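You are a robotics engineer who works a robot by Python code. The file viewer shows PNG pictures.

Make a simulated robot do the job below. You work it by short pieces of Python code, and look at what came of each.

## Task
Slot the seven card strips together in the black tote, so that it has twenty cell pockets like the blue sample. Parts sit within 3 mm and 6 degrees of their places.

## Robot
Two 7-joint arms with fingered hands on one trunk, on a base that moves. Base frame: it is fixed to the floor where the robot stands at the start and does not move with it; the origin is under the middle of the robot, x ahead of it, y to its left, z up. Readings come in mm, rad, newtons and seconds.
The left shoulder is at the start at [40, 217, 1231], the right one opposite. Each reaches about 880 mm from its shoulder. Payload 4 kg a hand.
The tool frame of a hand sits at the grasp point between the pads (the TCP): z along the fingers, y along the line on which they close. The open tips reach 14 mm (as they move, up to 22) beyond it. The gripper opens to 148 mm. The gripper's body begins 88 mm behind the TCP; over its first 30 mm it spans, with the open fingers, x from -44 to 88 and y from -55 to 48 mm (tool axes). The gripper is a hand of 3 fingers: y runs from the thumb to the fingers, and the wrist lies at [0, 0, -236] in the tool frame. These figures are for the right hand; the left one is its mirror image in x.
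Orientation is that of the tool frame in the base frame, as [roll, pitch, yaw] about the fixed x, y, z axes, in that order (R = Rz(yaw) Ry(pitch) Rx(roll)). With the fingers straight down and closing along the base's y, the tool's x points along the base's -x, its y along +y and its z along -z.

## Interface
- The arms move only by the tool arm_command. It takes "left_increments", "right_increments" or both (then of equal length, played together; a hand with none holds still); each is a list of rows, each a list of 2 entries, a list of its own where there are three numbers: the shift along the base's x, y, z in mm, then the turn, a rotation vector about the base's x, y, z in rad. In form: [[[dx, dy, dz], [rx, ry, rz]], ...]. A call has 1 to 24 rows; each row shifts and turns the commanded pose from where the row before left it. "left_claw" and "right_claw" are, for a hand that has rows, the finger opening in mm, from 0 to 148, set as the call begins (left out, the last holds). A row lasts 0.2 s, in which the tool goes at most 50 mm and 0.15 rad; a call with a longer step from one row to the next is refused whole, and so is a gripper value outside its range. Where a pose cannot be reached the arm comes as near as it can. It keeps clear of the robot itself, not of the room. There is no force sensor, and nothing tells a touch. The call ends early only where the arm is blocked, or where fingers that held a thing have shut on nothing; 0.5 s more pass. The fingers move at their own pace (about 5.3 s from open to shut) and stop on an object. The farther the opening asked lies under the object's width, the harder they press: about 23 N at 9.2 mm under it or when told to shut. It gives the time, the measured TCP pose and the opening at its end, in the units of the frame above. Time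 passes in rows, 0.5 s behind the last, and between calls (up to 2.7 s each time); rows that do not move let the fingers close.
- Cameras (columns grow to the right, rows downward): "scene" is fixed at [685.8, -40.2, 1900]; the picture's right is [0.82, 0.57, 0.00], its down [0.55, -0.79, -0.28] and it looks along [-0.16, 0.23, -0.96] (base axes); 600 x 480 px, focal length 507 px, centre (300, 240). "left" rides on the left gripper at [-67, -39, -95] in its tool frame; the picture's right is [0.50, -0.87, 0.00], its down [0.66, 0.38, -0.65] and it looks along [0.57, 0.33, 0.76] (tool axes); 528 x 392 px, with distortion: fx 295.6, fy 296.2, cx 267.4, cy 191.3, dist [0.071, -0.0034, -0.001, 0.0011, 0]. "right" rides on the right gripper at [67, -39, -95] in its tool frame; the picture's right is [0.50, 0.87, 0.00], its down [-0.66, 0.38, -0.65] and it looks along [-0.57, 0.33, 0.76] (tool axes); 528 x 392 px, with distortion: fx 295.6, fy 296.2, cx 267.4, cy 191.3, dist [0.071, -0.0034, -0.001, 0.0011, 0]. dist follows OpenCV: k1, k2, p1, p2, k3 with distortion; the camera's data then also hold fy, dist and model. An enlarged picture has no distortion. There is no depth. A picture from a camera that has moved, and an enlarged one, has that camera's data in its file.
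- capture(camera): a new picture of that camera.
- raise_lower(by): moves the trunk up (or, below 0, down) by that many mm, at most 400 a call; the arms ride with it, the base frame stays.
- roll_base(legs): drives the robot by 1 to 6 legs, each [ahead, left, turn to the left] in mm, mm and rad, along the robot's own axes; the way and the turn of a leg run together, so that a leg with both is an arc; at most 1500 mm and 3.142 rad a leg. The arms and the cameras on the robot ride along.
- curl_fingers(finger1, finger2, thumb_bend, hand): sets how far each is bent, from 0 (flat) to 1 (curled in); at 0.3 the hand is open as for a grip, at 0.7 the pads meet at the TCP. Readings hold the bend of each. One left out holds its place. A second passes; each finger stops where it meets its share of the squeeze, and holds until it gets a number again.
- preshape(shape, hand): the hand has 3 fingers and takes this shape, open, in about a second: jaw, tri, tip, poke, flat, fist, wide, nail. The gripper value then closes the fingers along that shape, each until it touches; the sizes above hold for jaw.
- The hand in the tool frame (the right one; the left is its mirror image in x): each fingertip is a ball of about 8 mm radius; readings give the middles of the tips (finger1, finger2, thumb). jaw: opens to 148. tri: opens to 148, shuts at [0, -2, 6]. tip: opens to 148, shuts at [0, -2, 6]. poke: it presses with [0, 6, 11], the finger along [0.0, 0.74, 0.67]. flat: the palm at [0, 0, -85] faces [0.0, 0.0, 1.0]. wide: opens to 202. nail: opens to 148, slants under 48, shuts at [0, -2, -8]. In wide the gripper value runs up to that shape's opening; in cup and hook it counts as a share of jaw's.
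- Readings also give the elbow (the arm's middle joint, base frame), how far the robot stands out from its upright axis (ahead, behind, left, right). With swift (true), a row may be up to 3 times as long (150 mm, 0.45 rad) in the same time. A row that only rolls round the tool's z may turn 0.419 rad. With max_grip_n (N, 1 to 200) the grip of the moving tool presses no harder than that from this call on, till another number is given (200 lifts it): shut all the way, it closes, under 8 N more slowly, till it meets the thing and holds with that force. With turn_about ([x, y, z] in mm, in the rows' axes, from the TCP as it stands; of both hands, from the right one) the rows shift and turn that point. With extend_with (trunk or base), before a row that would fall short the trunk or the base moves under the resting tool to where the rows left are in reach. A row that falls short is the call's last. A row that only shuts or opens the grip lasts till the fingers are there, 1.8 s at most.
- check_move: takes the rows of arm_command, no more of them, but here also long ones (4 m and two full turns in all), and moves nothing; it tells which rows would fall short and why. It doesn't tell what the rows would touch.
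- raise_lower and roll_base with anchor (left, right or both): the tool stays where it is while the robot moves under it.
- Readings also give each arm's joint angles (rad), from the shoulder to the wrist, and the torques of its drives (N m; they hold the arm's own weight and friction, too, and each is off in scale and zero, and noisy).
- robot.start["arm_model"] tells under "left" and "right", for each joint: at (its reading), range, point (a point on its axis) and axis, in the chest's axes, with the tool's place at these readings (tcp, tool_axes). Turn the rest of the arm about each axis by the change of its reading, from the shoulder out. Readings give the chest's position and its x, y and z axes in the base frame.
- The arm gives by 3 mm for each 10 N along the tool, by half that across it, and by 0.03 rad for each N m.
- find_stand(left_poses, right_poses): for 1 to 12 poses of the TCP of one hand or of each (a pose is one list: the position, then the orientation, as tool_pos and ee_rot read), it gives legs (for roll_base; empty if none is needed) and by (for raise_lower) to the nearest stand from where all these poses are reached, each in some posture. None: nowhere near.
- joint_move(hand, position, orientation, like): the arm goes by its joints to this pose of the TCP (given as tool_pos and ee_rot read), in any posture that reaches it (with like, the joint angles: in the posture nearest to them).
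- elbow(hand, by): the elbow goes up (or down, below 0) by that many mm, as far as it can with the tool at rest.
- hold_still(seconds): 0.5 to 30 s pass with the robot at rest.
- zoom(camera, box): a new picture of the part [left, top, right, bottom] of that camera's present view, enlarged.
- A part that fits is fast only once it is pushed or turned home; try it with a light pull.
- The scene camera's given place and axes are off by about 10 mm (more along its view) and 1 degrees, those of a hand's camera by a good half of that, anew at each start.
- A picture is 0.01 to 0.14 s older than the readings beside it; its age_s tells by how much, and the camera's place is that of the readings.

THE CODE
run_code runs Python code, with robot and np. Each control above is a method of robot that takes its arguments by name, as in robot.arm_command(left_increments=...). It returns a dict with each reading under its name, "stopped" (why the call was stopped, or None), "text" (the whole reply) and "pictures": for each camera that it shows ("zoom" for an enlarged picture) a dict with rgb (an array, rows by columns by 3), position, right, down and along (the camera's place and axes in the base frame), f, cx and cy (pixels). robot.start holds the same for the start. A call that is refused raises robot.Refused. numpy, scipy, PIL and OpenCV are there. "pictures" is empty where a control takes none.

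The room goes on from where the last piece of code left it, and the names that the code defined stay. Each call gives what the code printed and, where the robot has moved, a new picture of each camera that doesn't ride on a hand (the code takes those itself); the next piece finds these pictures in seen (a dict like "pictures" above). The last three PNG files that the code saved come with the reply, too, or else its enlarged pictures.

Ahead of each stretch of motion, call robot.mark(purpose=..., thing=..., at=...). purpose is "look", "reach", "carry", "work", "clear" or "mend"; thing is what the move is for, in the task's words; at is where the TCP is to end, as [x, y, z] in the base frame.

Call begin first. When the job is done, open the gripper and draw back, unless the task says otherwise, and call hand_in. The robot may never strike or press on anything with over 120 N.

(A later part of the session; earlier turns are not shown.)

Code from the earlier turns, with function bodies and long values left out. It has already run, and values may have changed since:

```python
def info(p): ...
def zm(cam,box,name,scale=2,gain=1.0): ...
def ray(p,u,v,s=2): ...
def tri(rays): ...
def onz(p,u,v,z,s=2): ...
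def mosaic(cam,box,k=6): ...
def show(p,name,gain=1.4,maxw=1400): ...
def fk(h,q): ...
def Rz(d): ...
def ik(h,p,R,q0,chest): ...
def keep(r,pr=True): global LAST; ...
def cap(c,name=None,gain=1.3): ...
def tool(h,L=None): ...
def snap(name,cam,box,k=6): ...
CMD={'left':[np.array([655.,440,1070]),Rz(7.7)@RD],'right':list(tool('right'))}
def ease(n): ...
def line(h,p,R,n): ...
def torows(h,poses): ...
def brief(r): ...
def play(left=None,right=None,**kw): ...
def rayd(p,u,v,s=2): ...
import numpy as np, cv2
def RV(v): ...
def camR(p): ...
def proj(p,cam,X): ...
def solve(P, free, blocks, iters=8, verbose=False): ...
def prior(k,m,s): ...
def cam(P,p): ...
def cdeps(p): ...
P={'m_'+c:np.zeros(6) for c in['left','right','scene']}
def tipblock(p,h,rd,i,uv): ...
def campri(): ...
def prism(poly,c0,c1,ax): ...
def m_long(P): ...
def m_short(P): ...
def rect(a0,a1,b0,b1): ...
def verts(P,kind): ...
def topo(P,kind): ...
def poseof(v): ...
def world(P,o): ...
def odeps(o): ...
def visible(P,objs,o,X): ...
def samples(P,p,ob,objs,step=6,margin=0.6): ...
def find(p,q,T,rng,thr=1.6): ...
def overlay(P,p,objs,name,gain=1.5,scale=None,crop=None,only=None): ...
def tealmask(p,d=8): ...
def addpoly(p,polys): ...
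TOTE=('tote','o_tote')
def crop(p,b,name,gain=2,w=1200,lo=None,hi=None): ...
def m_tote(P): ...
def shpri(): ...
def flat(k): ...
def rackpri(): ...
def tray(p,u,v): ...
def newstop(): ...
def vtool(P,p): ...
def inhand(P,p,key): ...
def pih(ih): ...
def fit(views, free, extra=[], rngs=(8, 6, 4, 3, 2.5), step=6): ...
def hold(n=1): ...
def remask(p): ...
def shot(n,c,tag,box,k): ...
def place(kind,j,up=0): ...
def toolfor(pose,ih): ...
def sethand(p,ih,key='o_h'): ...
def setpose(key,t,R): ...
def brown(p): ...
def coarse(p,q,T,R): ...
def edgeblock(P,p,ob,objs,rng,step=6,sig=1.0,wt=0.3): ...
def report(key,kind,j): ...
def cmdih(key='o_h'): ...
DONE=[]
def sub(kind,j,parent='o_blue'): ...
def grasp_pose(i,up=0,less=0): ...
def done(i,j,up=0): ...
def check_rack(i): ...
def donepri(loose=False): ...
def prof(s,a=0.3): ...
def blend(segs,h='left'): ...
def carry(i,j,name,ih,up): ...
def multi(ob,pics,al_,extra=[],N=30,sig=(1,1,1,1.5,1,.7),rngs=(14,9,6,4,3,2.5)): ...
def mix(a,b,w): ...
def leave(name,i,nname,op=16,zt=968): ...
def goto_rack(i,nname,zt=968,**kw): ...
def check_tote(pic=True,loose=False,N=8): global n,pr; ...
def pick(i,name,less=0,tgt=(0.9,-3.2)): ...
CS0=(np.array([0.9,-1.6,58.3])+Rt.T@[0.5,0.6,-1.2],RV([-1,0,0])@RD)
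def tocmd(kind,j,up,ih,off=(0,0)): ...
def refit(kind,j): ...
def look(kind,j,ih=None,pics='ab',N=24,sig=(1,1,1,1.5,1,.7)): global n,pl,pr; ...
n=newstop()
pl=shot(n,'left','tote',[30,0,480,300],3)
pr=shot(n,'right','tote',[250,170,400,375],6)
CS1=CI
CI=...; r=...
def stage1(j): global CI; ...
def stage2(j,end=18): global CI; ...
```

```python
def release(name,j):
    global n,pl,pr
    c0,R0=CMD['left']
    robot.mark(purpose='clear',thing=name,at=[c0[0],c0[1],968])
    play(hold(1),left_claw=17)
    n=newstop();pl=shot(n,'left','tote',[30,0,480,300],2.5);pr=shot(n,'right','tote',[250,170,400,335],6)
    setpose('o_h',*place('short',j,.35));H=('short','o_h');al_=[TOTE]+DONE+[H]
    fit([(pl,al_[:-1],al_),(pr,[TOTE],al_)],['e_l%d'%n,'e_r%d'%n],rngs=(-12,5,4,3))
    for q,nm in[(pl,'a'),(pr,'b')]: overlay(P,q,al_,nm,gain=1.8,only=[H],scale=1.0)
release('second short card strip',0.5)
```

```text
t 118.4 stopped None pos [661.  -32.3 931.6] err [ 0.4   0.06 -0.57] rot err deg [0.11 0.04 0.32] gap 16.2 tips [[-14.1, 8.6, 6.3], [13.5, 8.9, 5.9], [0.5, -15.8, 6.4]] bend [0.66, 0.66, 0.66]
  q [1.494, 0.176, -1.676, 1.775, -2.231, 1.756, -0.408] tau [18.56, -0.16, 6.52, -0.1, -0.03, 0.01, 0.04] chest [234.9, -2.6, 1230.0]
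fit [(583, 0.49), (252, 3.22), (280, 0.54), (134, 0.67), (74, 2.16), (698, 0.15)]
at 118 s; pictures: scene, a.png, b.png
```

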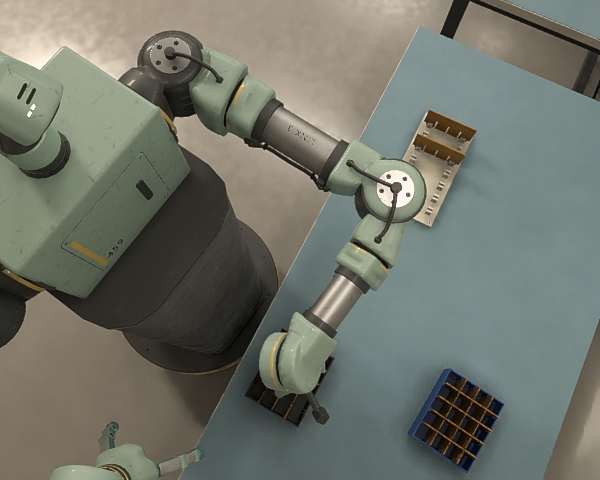

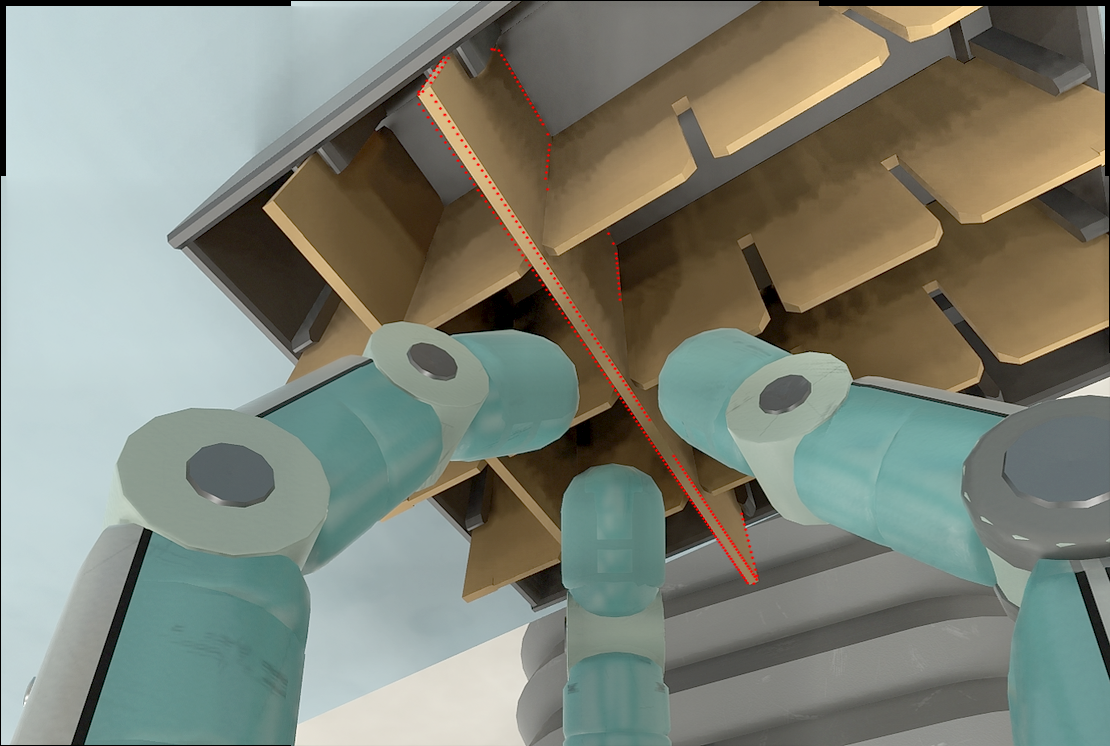

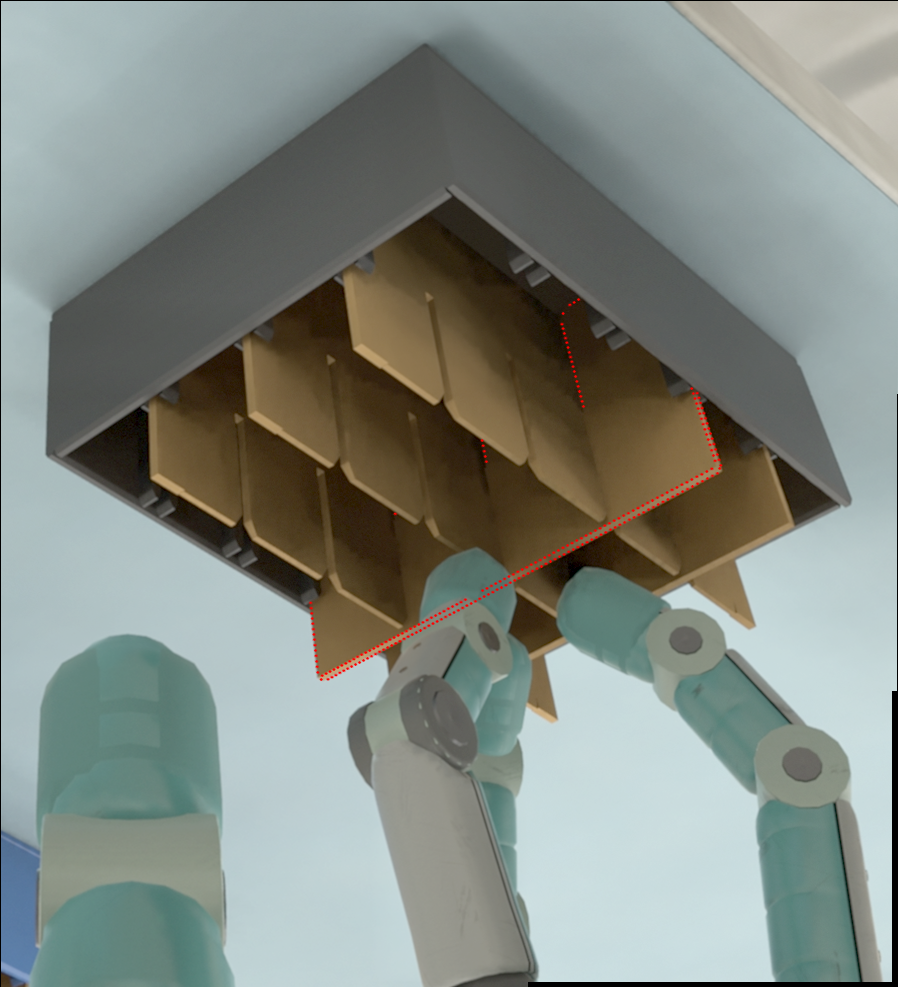

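```python
CS2=CI
goto_rack(4,'third short card strip')
done(3,0.5);check_tote(loose=True);check_rack(4)
```

```text
t 124.3 stopped None pos [651.7 527.5 947.8] err [0.93 0.82 0.06] rot err deg [-0.29  0.13 -0.23] gap 16.6 tips [[-14.1, 8.6, 6.3], [13.5, 8.9, 5.9], [0.5, -15.8, 6.4]] bend [0.65, 0.66, 0.66]
  q [1.665, 1.356, -1.834, 1.641, -2.105, 1.691, -1.662] tau [11.42, -2.39, 6.32, -0.39, -0.06, 0.1, 0.08] chest [232.7, 0.8, 1230.1]
fit [(1383, 0.14)]
fit [(787, 0.16)]
tote [662.09 -47.65 851.21  -0.     0.     5.76]
d_1 scores [2291, 2291, 2291, 2291, 2290, 2260, 2259, 1675] spread [0. 0. 0. 0. 0. 0.]
d_1 vs place (along, across, up): shoulders [-0.3   0.42  0.02] [-0.3   0.46  0.35] top [-0.43  0.39  0.19] bottom [-0.28  0.45  0.19] rot [ 0.05 -0.13  0.02]
d_2 scores [2370, 2370, 2370, 2370, 2370, 2369, 2369, 2369] spread [0. 0. 0. 0. 0. 0.]
d_2 vs place (along, across, up): shoulders [-0.06 -0.45  0.21] [-0.06 -0.46  0.46] top [-0.16  0.31  0.33] bottom [-0.05 -0.57  0.34] rot [-0.82 -0.11 -0.01]
d_5 scores [2261, 2261, 2261, 2261, 2261, 2260, 2250, 1722] spread [0. 0. 0. 0. 0. 0.]
d_5 vs place (along, across, up): shoulders [-0.52  0.49  0.08] [-0.52  0.39  0.56] top [-0.71  0.29  0.32] bottom [-0.5   0.46  0.32] rot [ 0.16 -0.2  -0.04]
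d_0 scores [2097, 2097, 2097, 2097, 2097, 2097, 2097, 1316] spread [0. 0. 0. 0. 0. 0.]
d_0 vs place (along, across, up): shoulders [ 0.01 -0.13  0.37] [0.01 0.34 0.27] top [0.06 0.16 0.32] bottom [0.01 0.1  0.32] rot [-0.06  0.05  0.24]
d_3 scores [2416, 2416, 2416, 2416, 2416, 2416, 2416, 2005] spread [0. 0. 0. 0. 0. 0.]
d_3 vs place (along, across, up): shoulders [0.15 0.45 0.43] [0.15 0.17 0.29] top [0.21 0.03 0.36] bottom [0.14 0.36 0.36] rot [ 0.3   0.07 -0.15]
fit [(244, 0.19), (233, 0.15)]
fit [(244, 0.19), (185, 0.11)]
strip change [-0.02  0.02  0.    0.02  0.   -0.  ] tcp-cmd [ 1.11  1.45 -1.96] ref [ 0.53  0.99 -0.89]
in hand: top centre [ 1.61 -3.31 25.51] bottom centre [ 1.51 -2.96 87.  ] rot [-0.33 -0.09 -0.18]
at 124 s; pictures: scene, b.png, c.png, a.png
```

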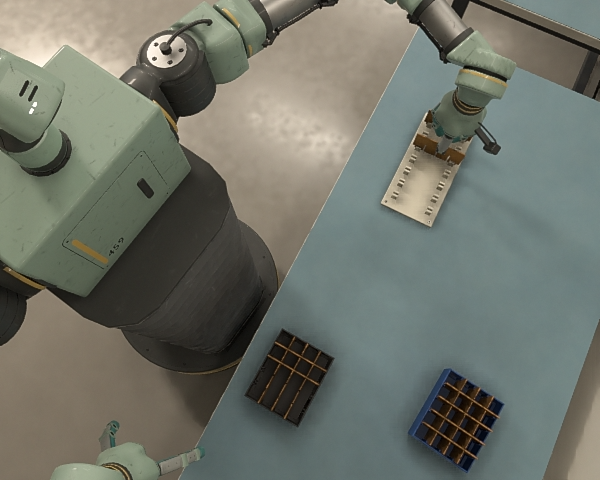

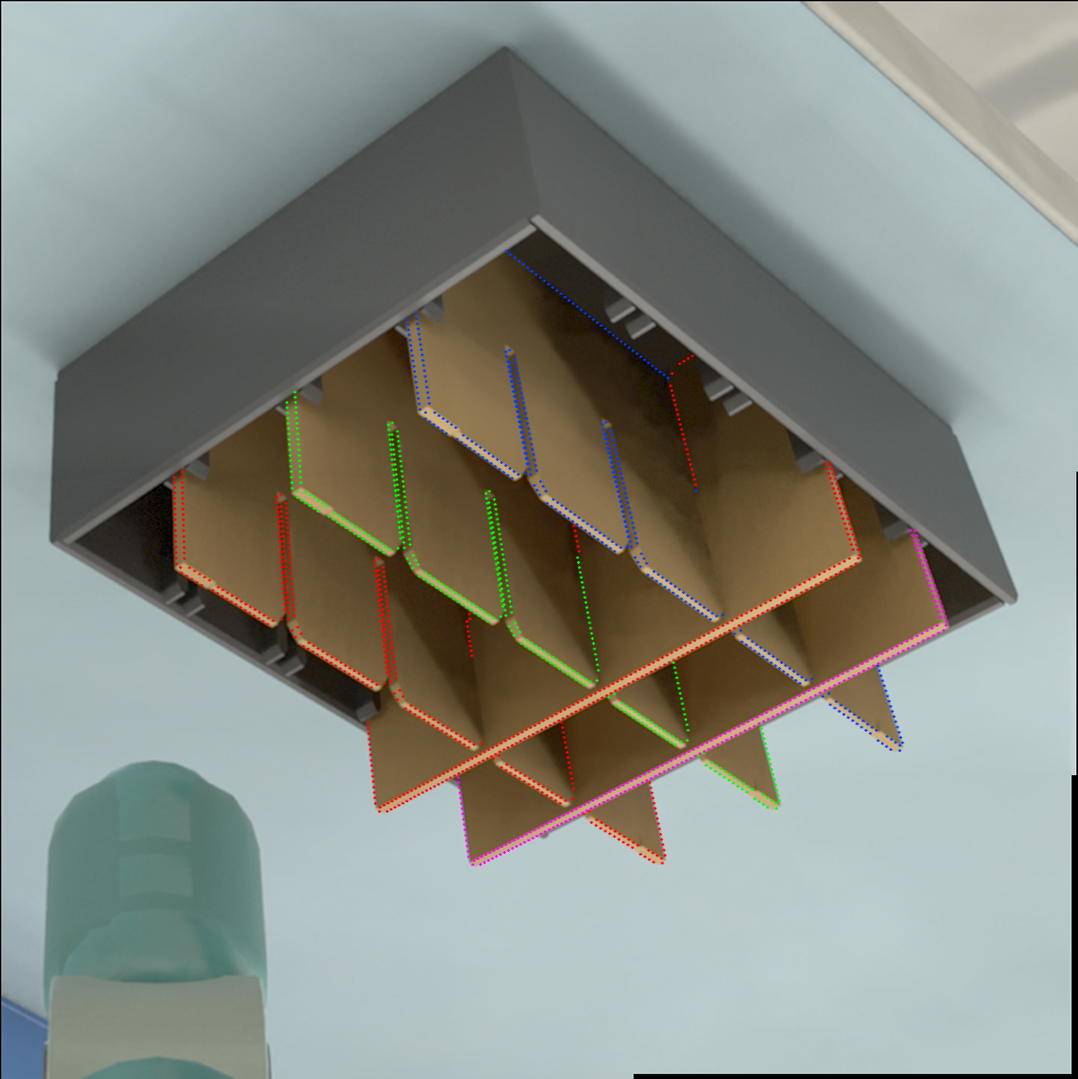

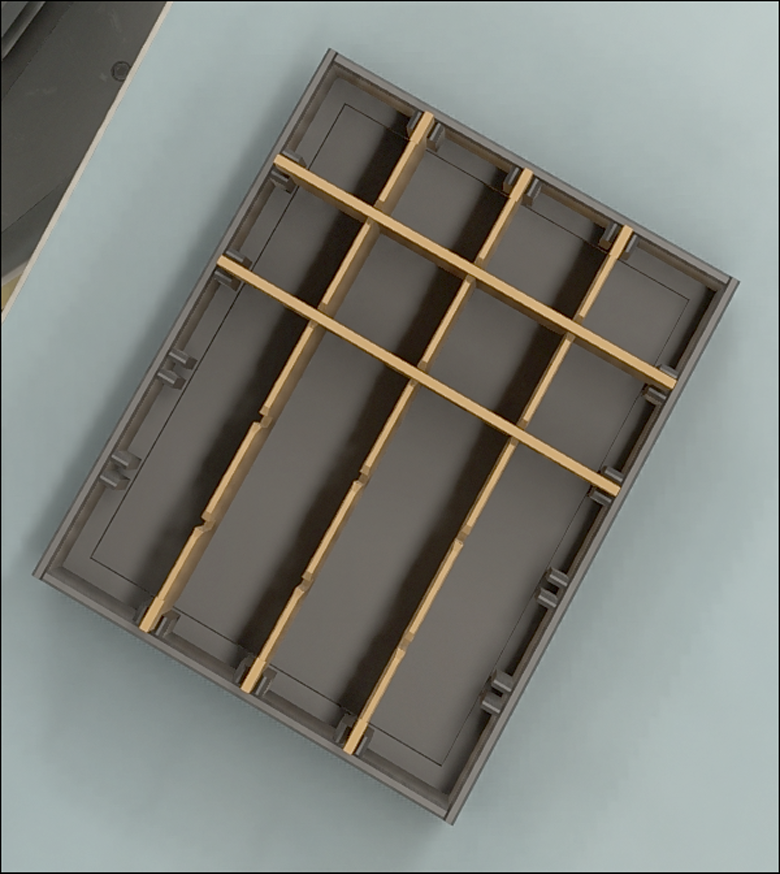

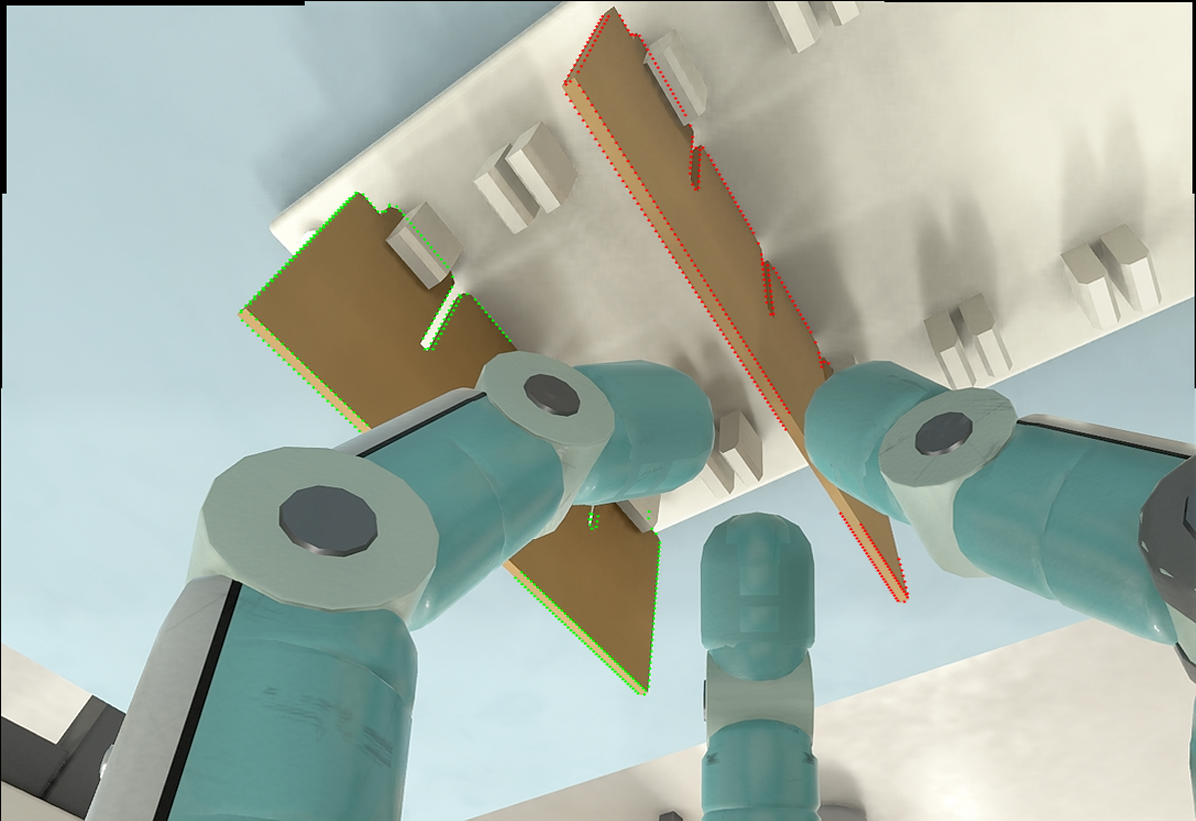

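```python
r=pick(4,'third short card strip',less=2.5)
if r['stopped'] is None:
    CI=mix(CS1,CS2,0.5)
    r=carry(4,-0.5,'third short card strip',CI,69.5)
    look('short',-0.5,CI,N=30)
```

```text
t 125.9 stopped None pos [650.6 527.1 919.6] err [ 0.53 -0.4  -0.65] rot err deg [-0.31  0.12 -0.23] gap 16.6 tips [[-14.1, 8.6, 6.3], [13.5, 8.9, 5.9], [0.5, -15.8, 6.4]] bend [0.65, 0.66, 0.66]
  q [1.593, 1.346, -1.838, 1.625, -2.082, 1.597, -1.625] tau [10.59, -0.23, 6.22, -0.73, 0.06, -0.07, 0.05] chest [232.7, 0.9, 1230.1]
t 127.5 stopped None pos [650.6 527.1 919.6] err [ 0.53 -0.4  -0.65] rot err deg [-0.48  0.1  -0.17] gap 0.0 tips [[-6.0, 5.6, 5.0], [4.9, 4.9, 6.5], [0.8, -8.4, 6.6]] bend [0.7, 0.7, 0.7]
  q [1.593, 1.347, -1.838, 1.625, -2.082, 1.597, -1.625] tau [11.47, -0.16, 6.27, -0.41, -0.1, 0.01, 0.02] chest [232.7, 0.8, 1230.1]
t 133.5 stopped None pos [665.4 -60.5 981.7] err [ 1.75 -0.82 -1.3 ] rot err deg [-0.01  0.17  0.27] gap 0.0 tips [[-6.0, 5.6, 5.0], [4.5, 5.3, 5.7], [0.8, -8.4, 6.6]] bend [0.7, 0.71, 0.7]
  q [1.576, 0.11, -1.611, 1.698, -2.143, 1.82, -0.456] tau [18.6, 0.53, 6.3, -0.51, -0.09, -0.08, 0.01] chest [233.9, -2.9, 1230.7]
fit [(849, 0.27), (253, 0.43), (176, 0.67), (137, 1.11), (155, 0.13), (120, 0.07), (656, 0.14), (156, 0.49), (164, 0.54), (210, 0.48), (59, 0.29), (54, 0.41)]
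o_h scores [3468, 3461, 3460, 3460, 3460, 3460, 3460, 3460] spread [0.   0.01 0.   0.   0.01 0.  ]
fit [(844, 0.25), (254, 0.24), (215, 0.17), (139, 0.24), (155, 0.1), (119, 0.06), (360, 0.17), (656, 0.14), (151, 0.46), (162, 0.6), (215, 0.38), (61, 0.21), (57, 0.41), (404, 0.3)]
d_1 vs place (along, across, up): shoulders [-0.27  0.31  0.35] [-0.27  0.42  0.35] top [-0.27  0.36  0.35] bottom [-0.27  0.37  0.35] rot [0.   0.   0.05]
d_2 vs place (along, across, up): shoulders [-0.3   0.3   0.35] [-0.3   0.39  0.34] top [-0.3   0.37  0.35] bottom [-0.31  0.34  0.35] rot [-0.03  0.    0.04]
d_5 vs place (along, across, up): shoulders [-0.36 -0.15  0.35] [-0.36  0.05  0.34] top [-0.36  0.31  0.35] bottom [-0.36 -0.11  0.35] rot [-0.39  0.    0.08]
d_0 vs place (along, across, up): shoulders [ 0.12 -0.09  0.35] [0.12 0.37 0.35] top [0.12 0.13 0.35] bottom [0.12 0.14 0.35] rot [ 0.01 -0.    0.24]
d_3 vs place (along, across, up): shoulders [0.26 0.22 0.35] [ 0.26 -0.17  0.35] top [0.26 0.02 0.35] bottom [0.26 0.03 0.35] rot [ 0.01 -0.   -0.2 ]
o_h vs place (along, across, up): shoulders [ 1.72  0.19 67.51] [ 1.71 -0.14 69.04] top [ 0.97 -0.58 68.27] bottom [ 1.82  0.12 68.28] rot [ 0.65 -0.79 -0.17]
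in hand: top centre [ 1.07 -2.37 -2.67] bottom centre [-0.16 -0.28 58.79] rot [-1.95 -1.14 -0.07]
cam dev [array([-0.95, -0.03, -0.32,  0.03,  0.02, -0.07]), array([-0.02,  0.01,  0.42,  0.04, -0.01,  0.02])] tcp-cmd [ 1.71  0.02 -2.45] tips over long strips 50.63978987323776
at 134 s; pictures: scene, a.png, b.png
```

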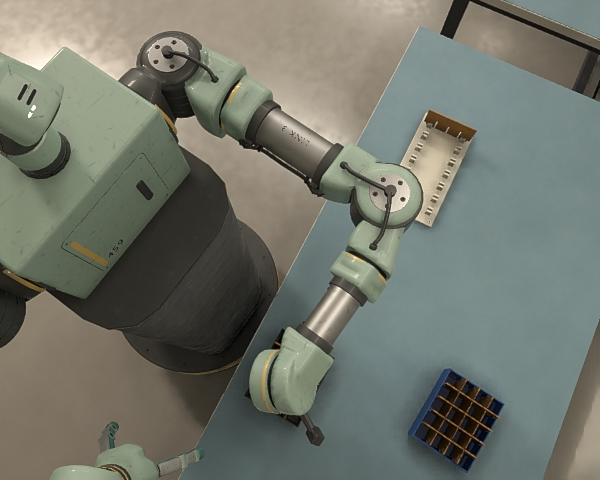

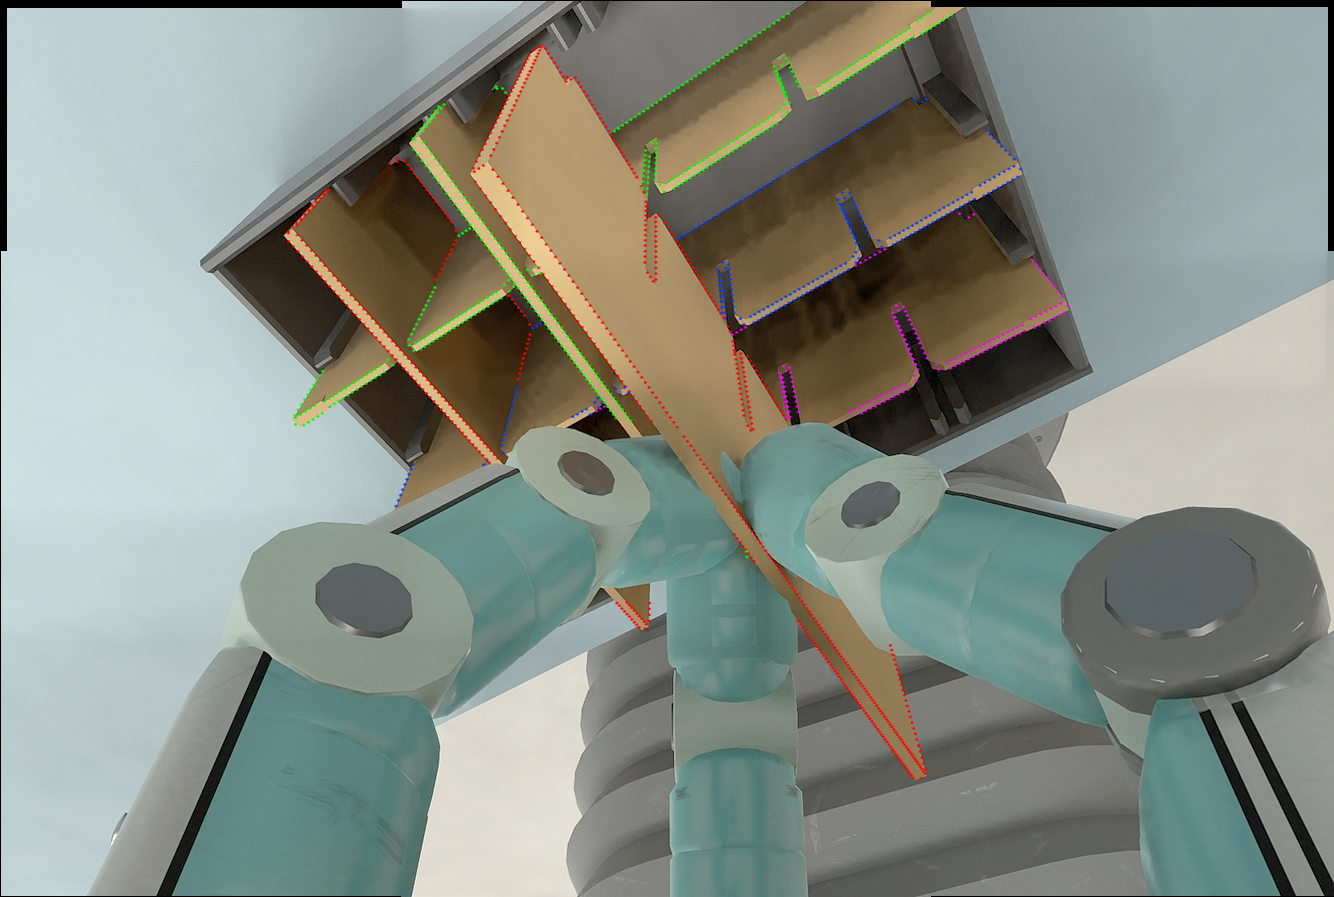

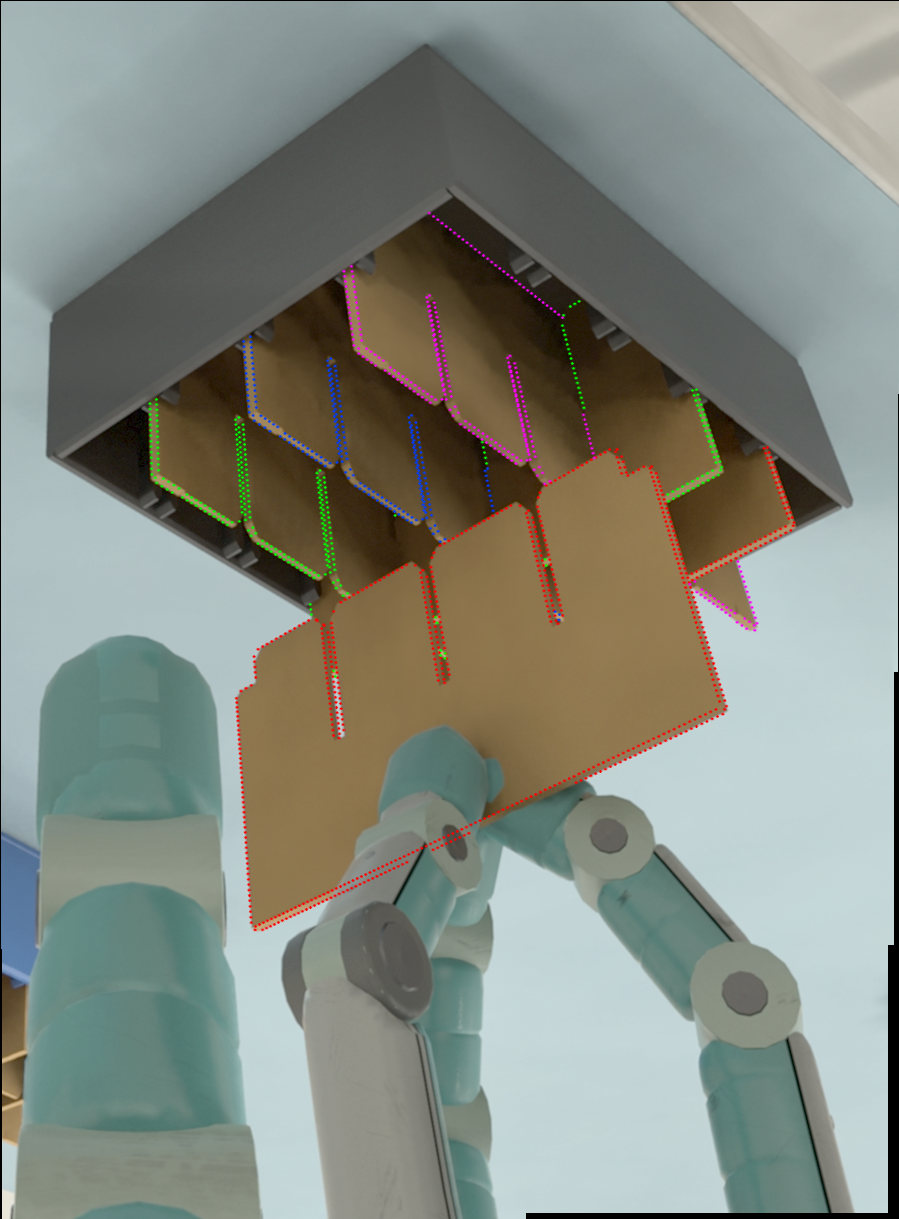

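```python
def regress(w):
    b=vtool(P,pl)[0]-CMD['left'][0];d=w*(np.array([.7,.75,-1.5])-b);ih=cmdih()
    return ih[0]+CMD['left'][1].T@d,ih[1]
def stage1(j):
    global CI
    CI=regress(0.7);u0=P['o_h'][2]-place('short',j)[0][2]
    play([tocmd('short',j,u,CI) for u in (u0-1,(u0-1+62)/2,62,59.5,56,51,45,40,37.5)])
    look('short',j,CI,N=10,sig=(.5,.5,.5,.5,.4,.3))
def stage2(j,end=18.5):
    global CI
    CI=regress(0.4)
    play([tocmd('short',j,u,CI) for u in (36.5,35,33.5,32,30.5,28.5,25.5,22,end+1.3,end)])
    look('short',j,CI,N=10,sig=(.5,.5,1,.5,.4,.3),pics='b')
stage1(-0.5)
```

```text
t 135.7 stopped None pos [665.4 -59.9 950.8] err [ 2.09 -0.18 -0.74] rot err deg [-0.04  0.13 -0.12] gap 0.0 tips [[-6.0, 5.6, 5.0], [4.5, 5.3, 5.7], [0.8, -8.4, 6.6]] bend [0.7, 0.71, 0.7]
  q [1.518, 0.117, -1.635, 1.691, -2.171, 1.772, -0.442] tau [18.49, -0.64, 6.67, -0.12, -0.09, -0.11, 0.06] chest [233.9, -2.9, 1230.7]
fit [(968, 0.29), (335, 0.24), (219, 0.3), (147, 0.4), (174, 0.11), (107, 0.12), (621, 0.16), (159, 0.82), (168, 0.47), (177, 0.43), (106, 0.18), (44, 0.42)]
o_h scores [2799, 2799, 2799, 2799, 2799, 2799, 2799, 2799] spread [0. 0. 0. 0. 0. 0.]
fit [(965, 0.28), (334, 0.26), (222, 0.21), (146, 0.27), (175, 0.13), (106, 0.09), (341, 0.2), (619, 0.16), (160, 0.65), (170, 0.45), (177, 0.53), (106, 0.18), (43, 0.42), (275, 0.35)]
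d_1 vs place (along, across, up): shoulders [-0.18  0.34  0.35] [-0.18  0.41  0.35] top [-0.18  0.35  0.35] bottom [-0.18  0.37  0.35] rot [0.02 0.   0.03]
d_2 vs place (along, across, up): shoulders [-0.3   0.31  0.35] [-0.3   0.45  0.35] top [-0.29  0.35  0.35] bottom [-0.3   0.38  0.35] rot [0.04 0.   0.06]
d_5 vs place (along, across, up): shoulders [-0.34 -0.02  0.35] [-0.34  0.07  0.35] top [-0.34  0.36  0.35] bottom [-0.34 -0.02  0.35] rot [-0.36  0.    0.03]
d_0 vs place (along, across, up): shoulders [ 0.16 -0.22  0.35] [0.16 0.22 0.35] top [0.16 0.14 0.35] bottom [ 0.16 -0.02  0.35] rot [-0.15 -0.    0.23]
d_3 vs place (along, across, up): shoulders [0.24 0.19 0.35] [ 0.24 -0.15  0.35] top [0.24 0.03 0.35] bottom [0.24 0.02 0.35] rot [-0.01 -0.   -0.18]
o_h vs place (along, across, up): shoulders [-0.11  0.57 38.07] [-0.11  0.2  38.17] top [-0.15  0.17 38.12] bottom [-0.1   0.42 38.12] rot [ 0.23 -0.05 -0.19]
in hand: top centre [ 1.07 -2.44 -2.87] bottom centre [-0.08 -0.12 58.58] rot [-2.16 -1.08 -0.08]
cam dev [array([ 0.71, -0.87,  0.39, -0.03, -0.05, -0.16]), array([0.07, 0.04, 0.35, 0.06, 0.01, 0.03])] tcp-cmd [ 0.81  0.72 -1.39] tips over long strips 20.354815207145634
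at 136 s; pictures: scene, a.png, b.png
```

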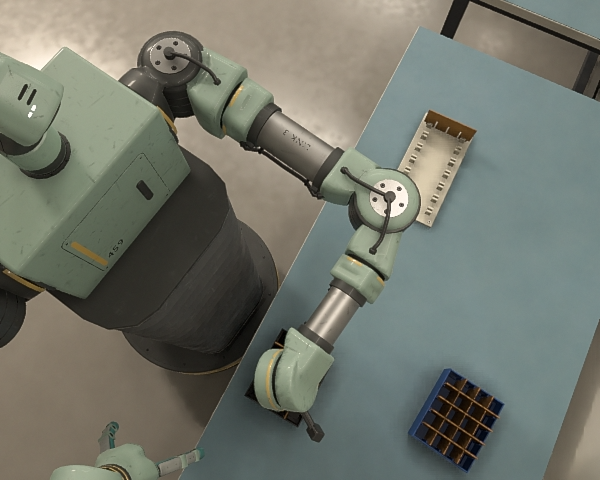

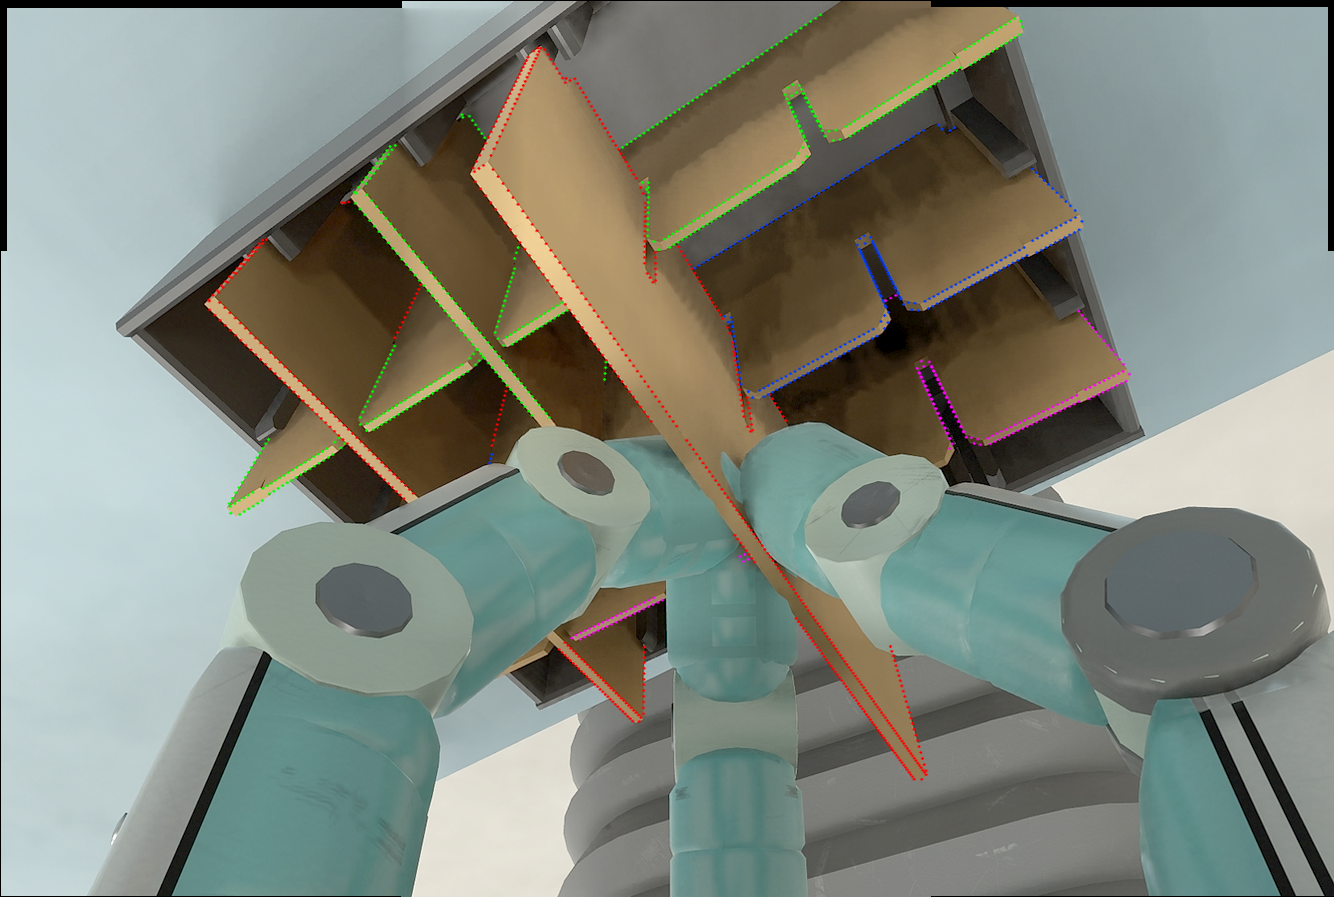

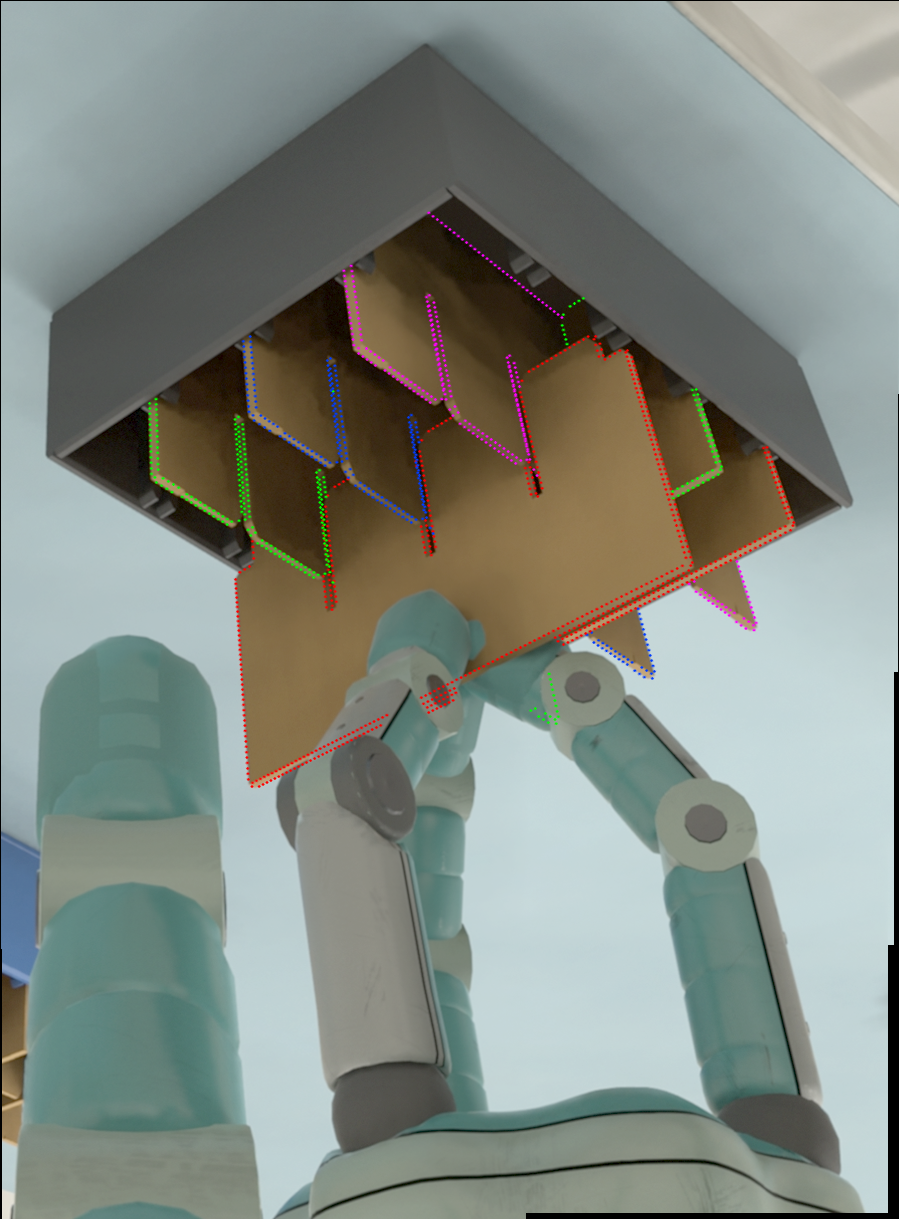

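```python
stage2(-0.5,19.2)
upnow=P['o_h'][2]-place('short',-.5)[0][2]
if upnow<21.5 and abs(P['o_h'][4])<1: release('third short card strip',-0.5)
```

```text
t 138.1 stopped None pos [665.3 -59.5 931.6] err [ 1.79  0.39 -1.07] rot err deg [ 0.2   0.1  -0.31] gap 0.0 tips [[-6.0, 5.6, 5.0], [4.5, 5.3, 5.7], [0.8, -8.4, 6.6]] bend [0.7, 0.71, 0.7]
  q [1.485, 0.115, -1.655, 1.682, -2.192, 1.745, -0.435] tau [18.82, 0.0, 6.32, -0.25, -0.11, -0.11, 0.03] chest [233.9, -2.9, 1230.7]
fit [(952, 0.31), (401, 0.36), (209, 0.23), (142, 0.24), (185, 0.26), (128, 0.59), (609, 0.17), (185, 0.54), (136, 0.64), (188, 0.46), (118, 0.29), (88, 0.51)]
o_h scores [2260, 2258, 2258, 2258, 2258, 2258, 2258, 2258] spread [0.01 0.01 0.01 0.01 0.01 0.  ]
fit [(949, 0.35), (390, 0.29), (209, 0.28), (143, 0.28), (185, 0.11), (128, 0.14), (292, 0.19), (610, 0.16), (183, 0.58), (137, 0.65), (191, 0.4), (117, 0.26), (88, 0.36), (168, 0.33)]
d_1 vs place (along, across, up): shoulders [-0.32  0.29  0.35] [-0.32  0.41  0.35] top [-0.33  0.41  0.35] bottom [-0.32  0.34  0.35] rot [-0.06 -0.    0.05]
d_2 vs place (along, across, up): shoulders [-0.31  0.22  0.35] [-0.31  0.49  0.34] top [-0.3   0.33  0.35] bottom [-0.31  0.36  0.35] rot [0.03 0.   0.11]
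d_5 vs place (along, across, up): shoulders [-0.3  -0.05  0.35] [-0.3   0.01  0.35] top [-0.3   0.34  0.35] bottom [-0.3  -0.07  0.35] rot [-0.38  0.    0.02]
d_0 vs place (along, across, up): shoulders [ 0.18 -0.19  0.35] [0.18 0.22 0.35] top [0.18 0.12 0.35] bottom [ 0.18 -0.01  0.35] rot [-0.12 -0.    0.21]
d_3 vs place (along, across, up): shoulders [0.25 0.21 0.35] [ 0.25 -0.16  0.35] top [0.25 0.2  0.35] bottom [ 0.25 -0.    0.35] rot [-0.19  0.   -0.19]
o_h vs place (along, across, up): shoulders [ 0.37  0.5  19.34] [ 0.37  0.5  19.46] top [ 0.31  0.52 19.4 ] bottom [ 0.38  0.5  19.4 ] rot [-0.02 -0.07 -0.  ]
in hand: top centre [ 1.07 -2.39 -2.76] bottom centre [-0.08 -0.38 58.69] rot [-1.87 -1.07 -0.24]
cam dev [array([-0.17,  0.36,  0.78, -0.01, -0.06, -0.08]), array([ 0.11, -0.07,  0.42,  0.05,  0.01,  0.03])] tcp-cmd [ 1.04  1.24 -1.12] tips over long strips 1.739721716987333
t 139.2 stopped None pos [664.5 -61.6 931.1] err [ 0.99 -1.71 -1.57] rot err deg [ 0.2  0.1 -0.2] gap 18.2 tips [[-14.4, 7.9, 6.6], [14.2, 7.5, 5.6], [-0.4, -17.3, 5.7]] bend [0.66, 0.66, 0.65]
  q [1.485, 0.113, -1.656, 1.681, -2.192, 1.744, -0.433] tau [18.61, -0.63, 6.27, 0.02, -0.02, -0.11, 0.06] chest [233.9, -3.0, 1230.7]
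fit [(748, 0.33), (235, 0.44), (175, 0.46), (96, 0.27), (159, 0.09), (107, 0.33), (625, 0.14)]
at 139 s; pictures: scene, a.png, b.png
```

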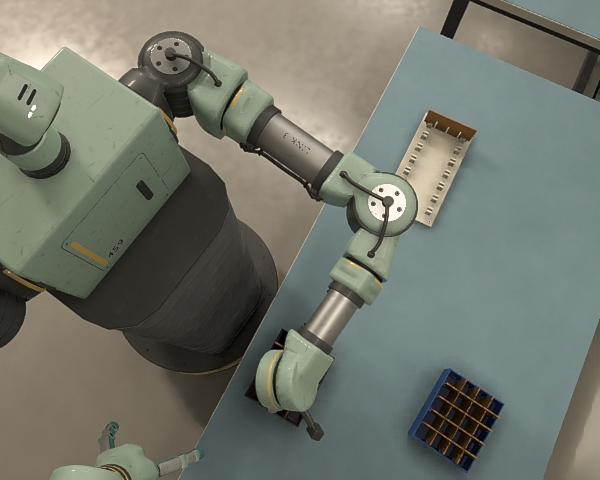

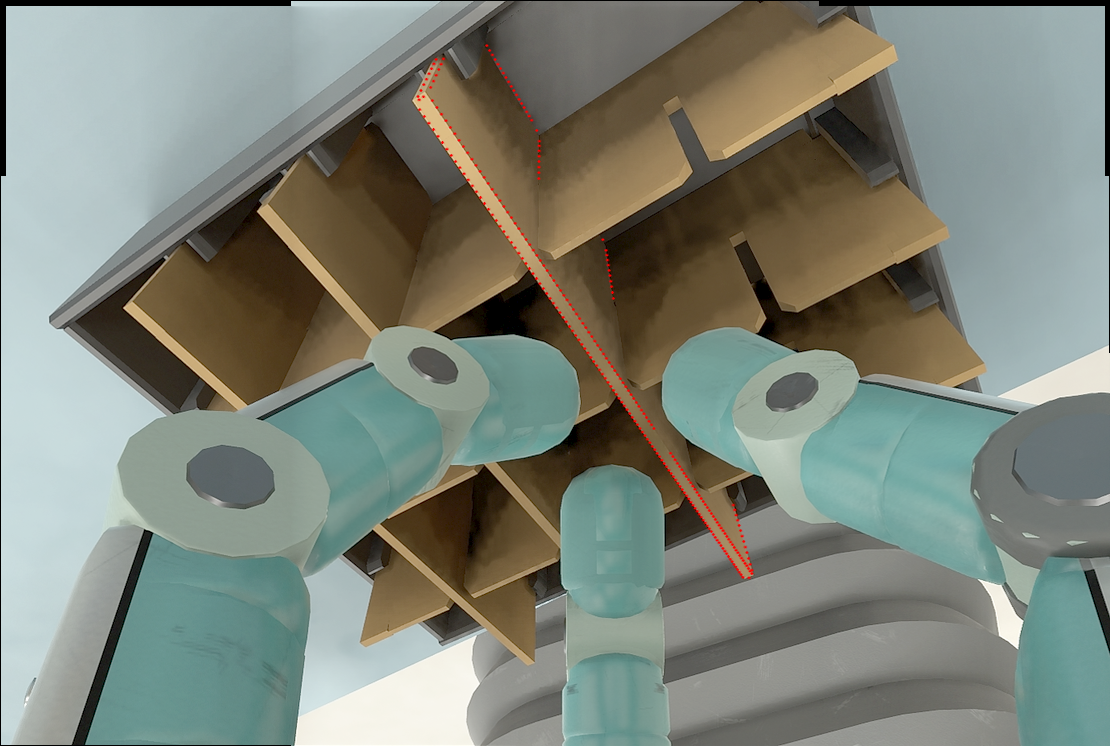

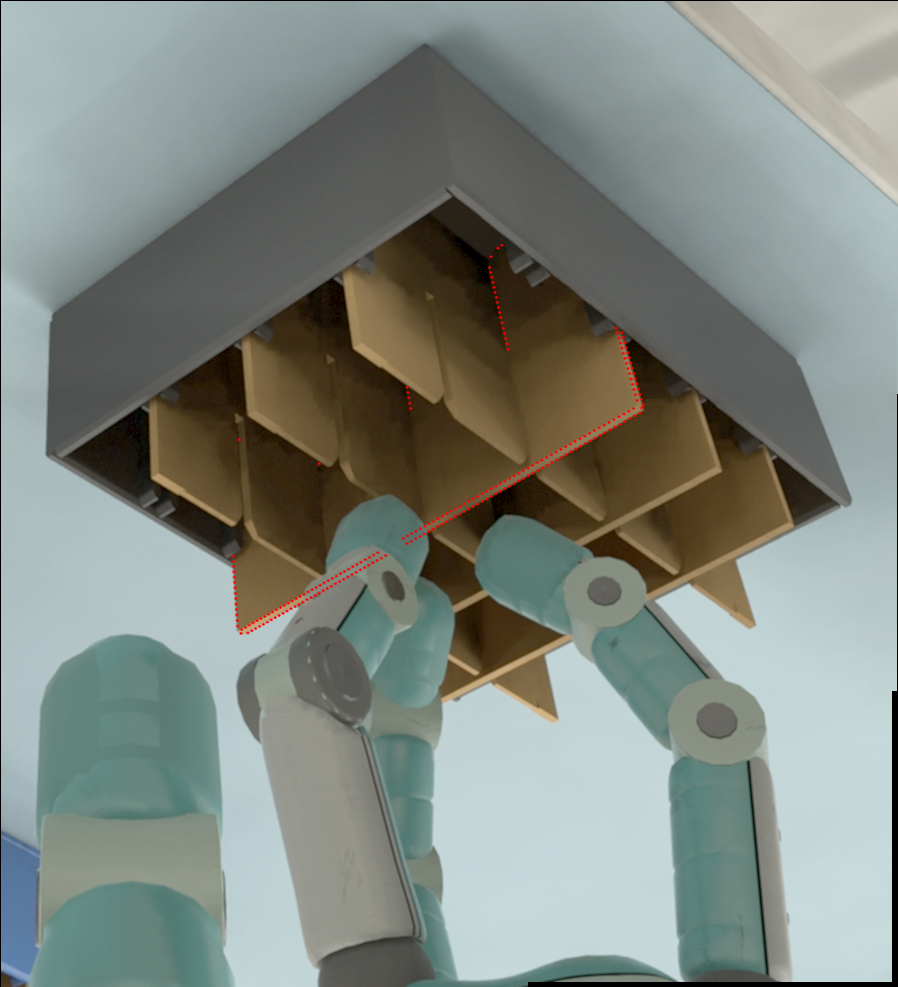

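```python
CS3=CI
prof.__defaults__=(0.23,)
goto_rack(6,'last short card strip')
done(4,-0.5);check_tote(loose=True,pic=False);check_rack(6)
```

```text
t 145.3 stopped None pos [642.6 590.2 945.5] err [ 0.51  0.11 -2.23] rot err deg [-0.1  -0.19 -0.11] gap 17.6 tips [[-14.4, 7.9, 6.6], [14.2, 7.5, 5.6], [-0.2, -16.3, 5.5]] bend [0.66, 0.66, 0.65]
  q [1.641, 1.396, -1.817, 1.468, -2.082, 1.676, -1.866] tau [11.13, -0.7, 6.57, -0.53, -0.09, 0.07, 0.08] chest [232.9, 0.3, 1230.9]
fit [(1307, 0.15)]
fit [(743, 0.18)]
tote [662.09 -47.65 851.21  -0.     0.     5.76]
d_1 scores [2264, 2264, 2264, 2264, 2264, 2264, 2264, 1930] spread [0. 0. 0. 0. 0. 0.]
d_1 vs place (along, across, up): shoulders [-0.29  0.33  0.15] [-0.29  0.36  0.32] top [-0.36  0.22  0.24] bottom [-0.28  0.36  0.24] rot [ 0.14 -0.07  0.01]
d_2 scores [2266, 2266, 2266, 2266, 2266, 2266, 2266, 1863] spread [0. 0. 0. 0. 0. 0.]
d_2 vs place (along, across, up): shoulders [ 0.17 -0.5   0.32] [ 0.17 -0.45  0.29] top [0.18 0.32 0.3 ] bottom [ 0.16 -0.6   0.3 ] rot [-0.85  0.01  0.02]
d_5 scores [2093, 2093, 2093, 2093, 2093, 2093, 2093, 2093] spread [0. 0. 0. 0. 0. 0.]
d_5 vs place (along, across, up): shoulders [-0.17  0.29  0.17] [-0.17  0.29  0.34] top [-0.24 -0.    0.26] bottom [-0.16  0.33  0.26] rot [ 0.31 -0.07  0.  ]
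d_0 scores [2122, 2122, 2122, 2122, 2122, 2122, 2122, 2122] spread [0. 0. 0. 0. 0. 0.]
d_0 vs place (along, across, up): shoulders [ 0.05 -0.15  0.37] [0.05 0.32 0.39] top [ 0.03 -0.01  0.38] bottom [0.05 0.1  0.38] rot [ 0.1  -0.01  0.24]
d_3 scores [2447, 2447, 2447, 2447, 2447, 2447, 2447, 2447] spread [0. 0. 0. 0. 0. 0.]
d_3 vs place (along, across, up): shoulders [0.14 0.4  0.43] [0.14 0.15 0.36] top [ 0.17 -0.03  0.39] bottom [0.13 0.32 0.39] rot [ 0.33  0.04 -0.13]
d_4 scores [2226, 2226, 2226, 2226, 2226, 2226, 2225, 2225] spread [0. 0. 0. 0. 0. 0.]
d_4 vs place (along, across, up): shoulders [ 0.06 -0.44  0.39] [ 0.06 -0.28  0.34] top [ 0.08 -0.14  0.36] bottom [ 0.06 -0.39  0.36] rot [-0.24  0.03  0.08]
fit [(254, 0.2)]
fit [(252, 0.19), (189, 0.12)]
strip change [-0.    0.04  0.    0.05  0.   -0.01] tcp-cmd [ 1.39  1.35 -2.83] ref [ 0.53  0.99 -0.89]
in hand: top centre [ 1.97 -3.25 24.63] bottom centre [ 2.15 -3.09 86.13] rot [-0.15  0.17 -0.12]
at 145 s; pictures: scene, a.png
```

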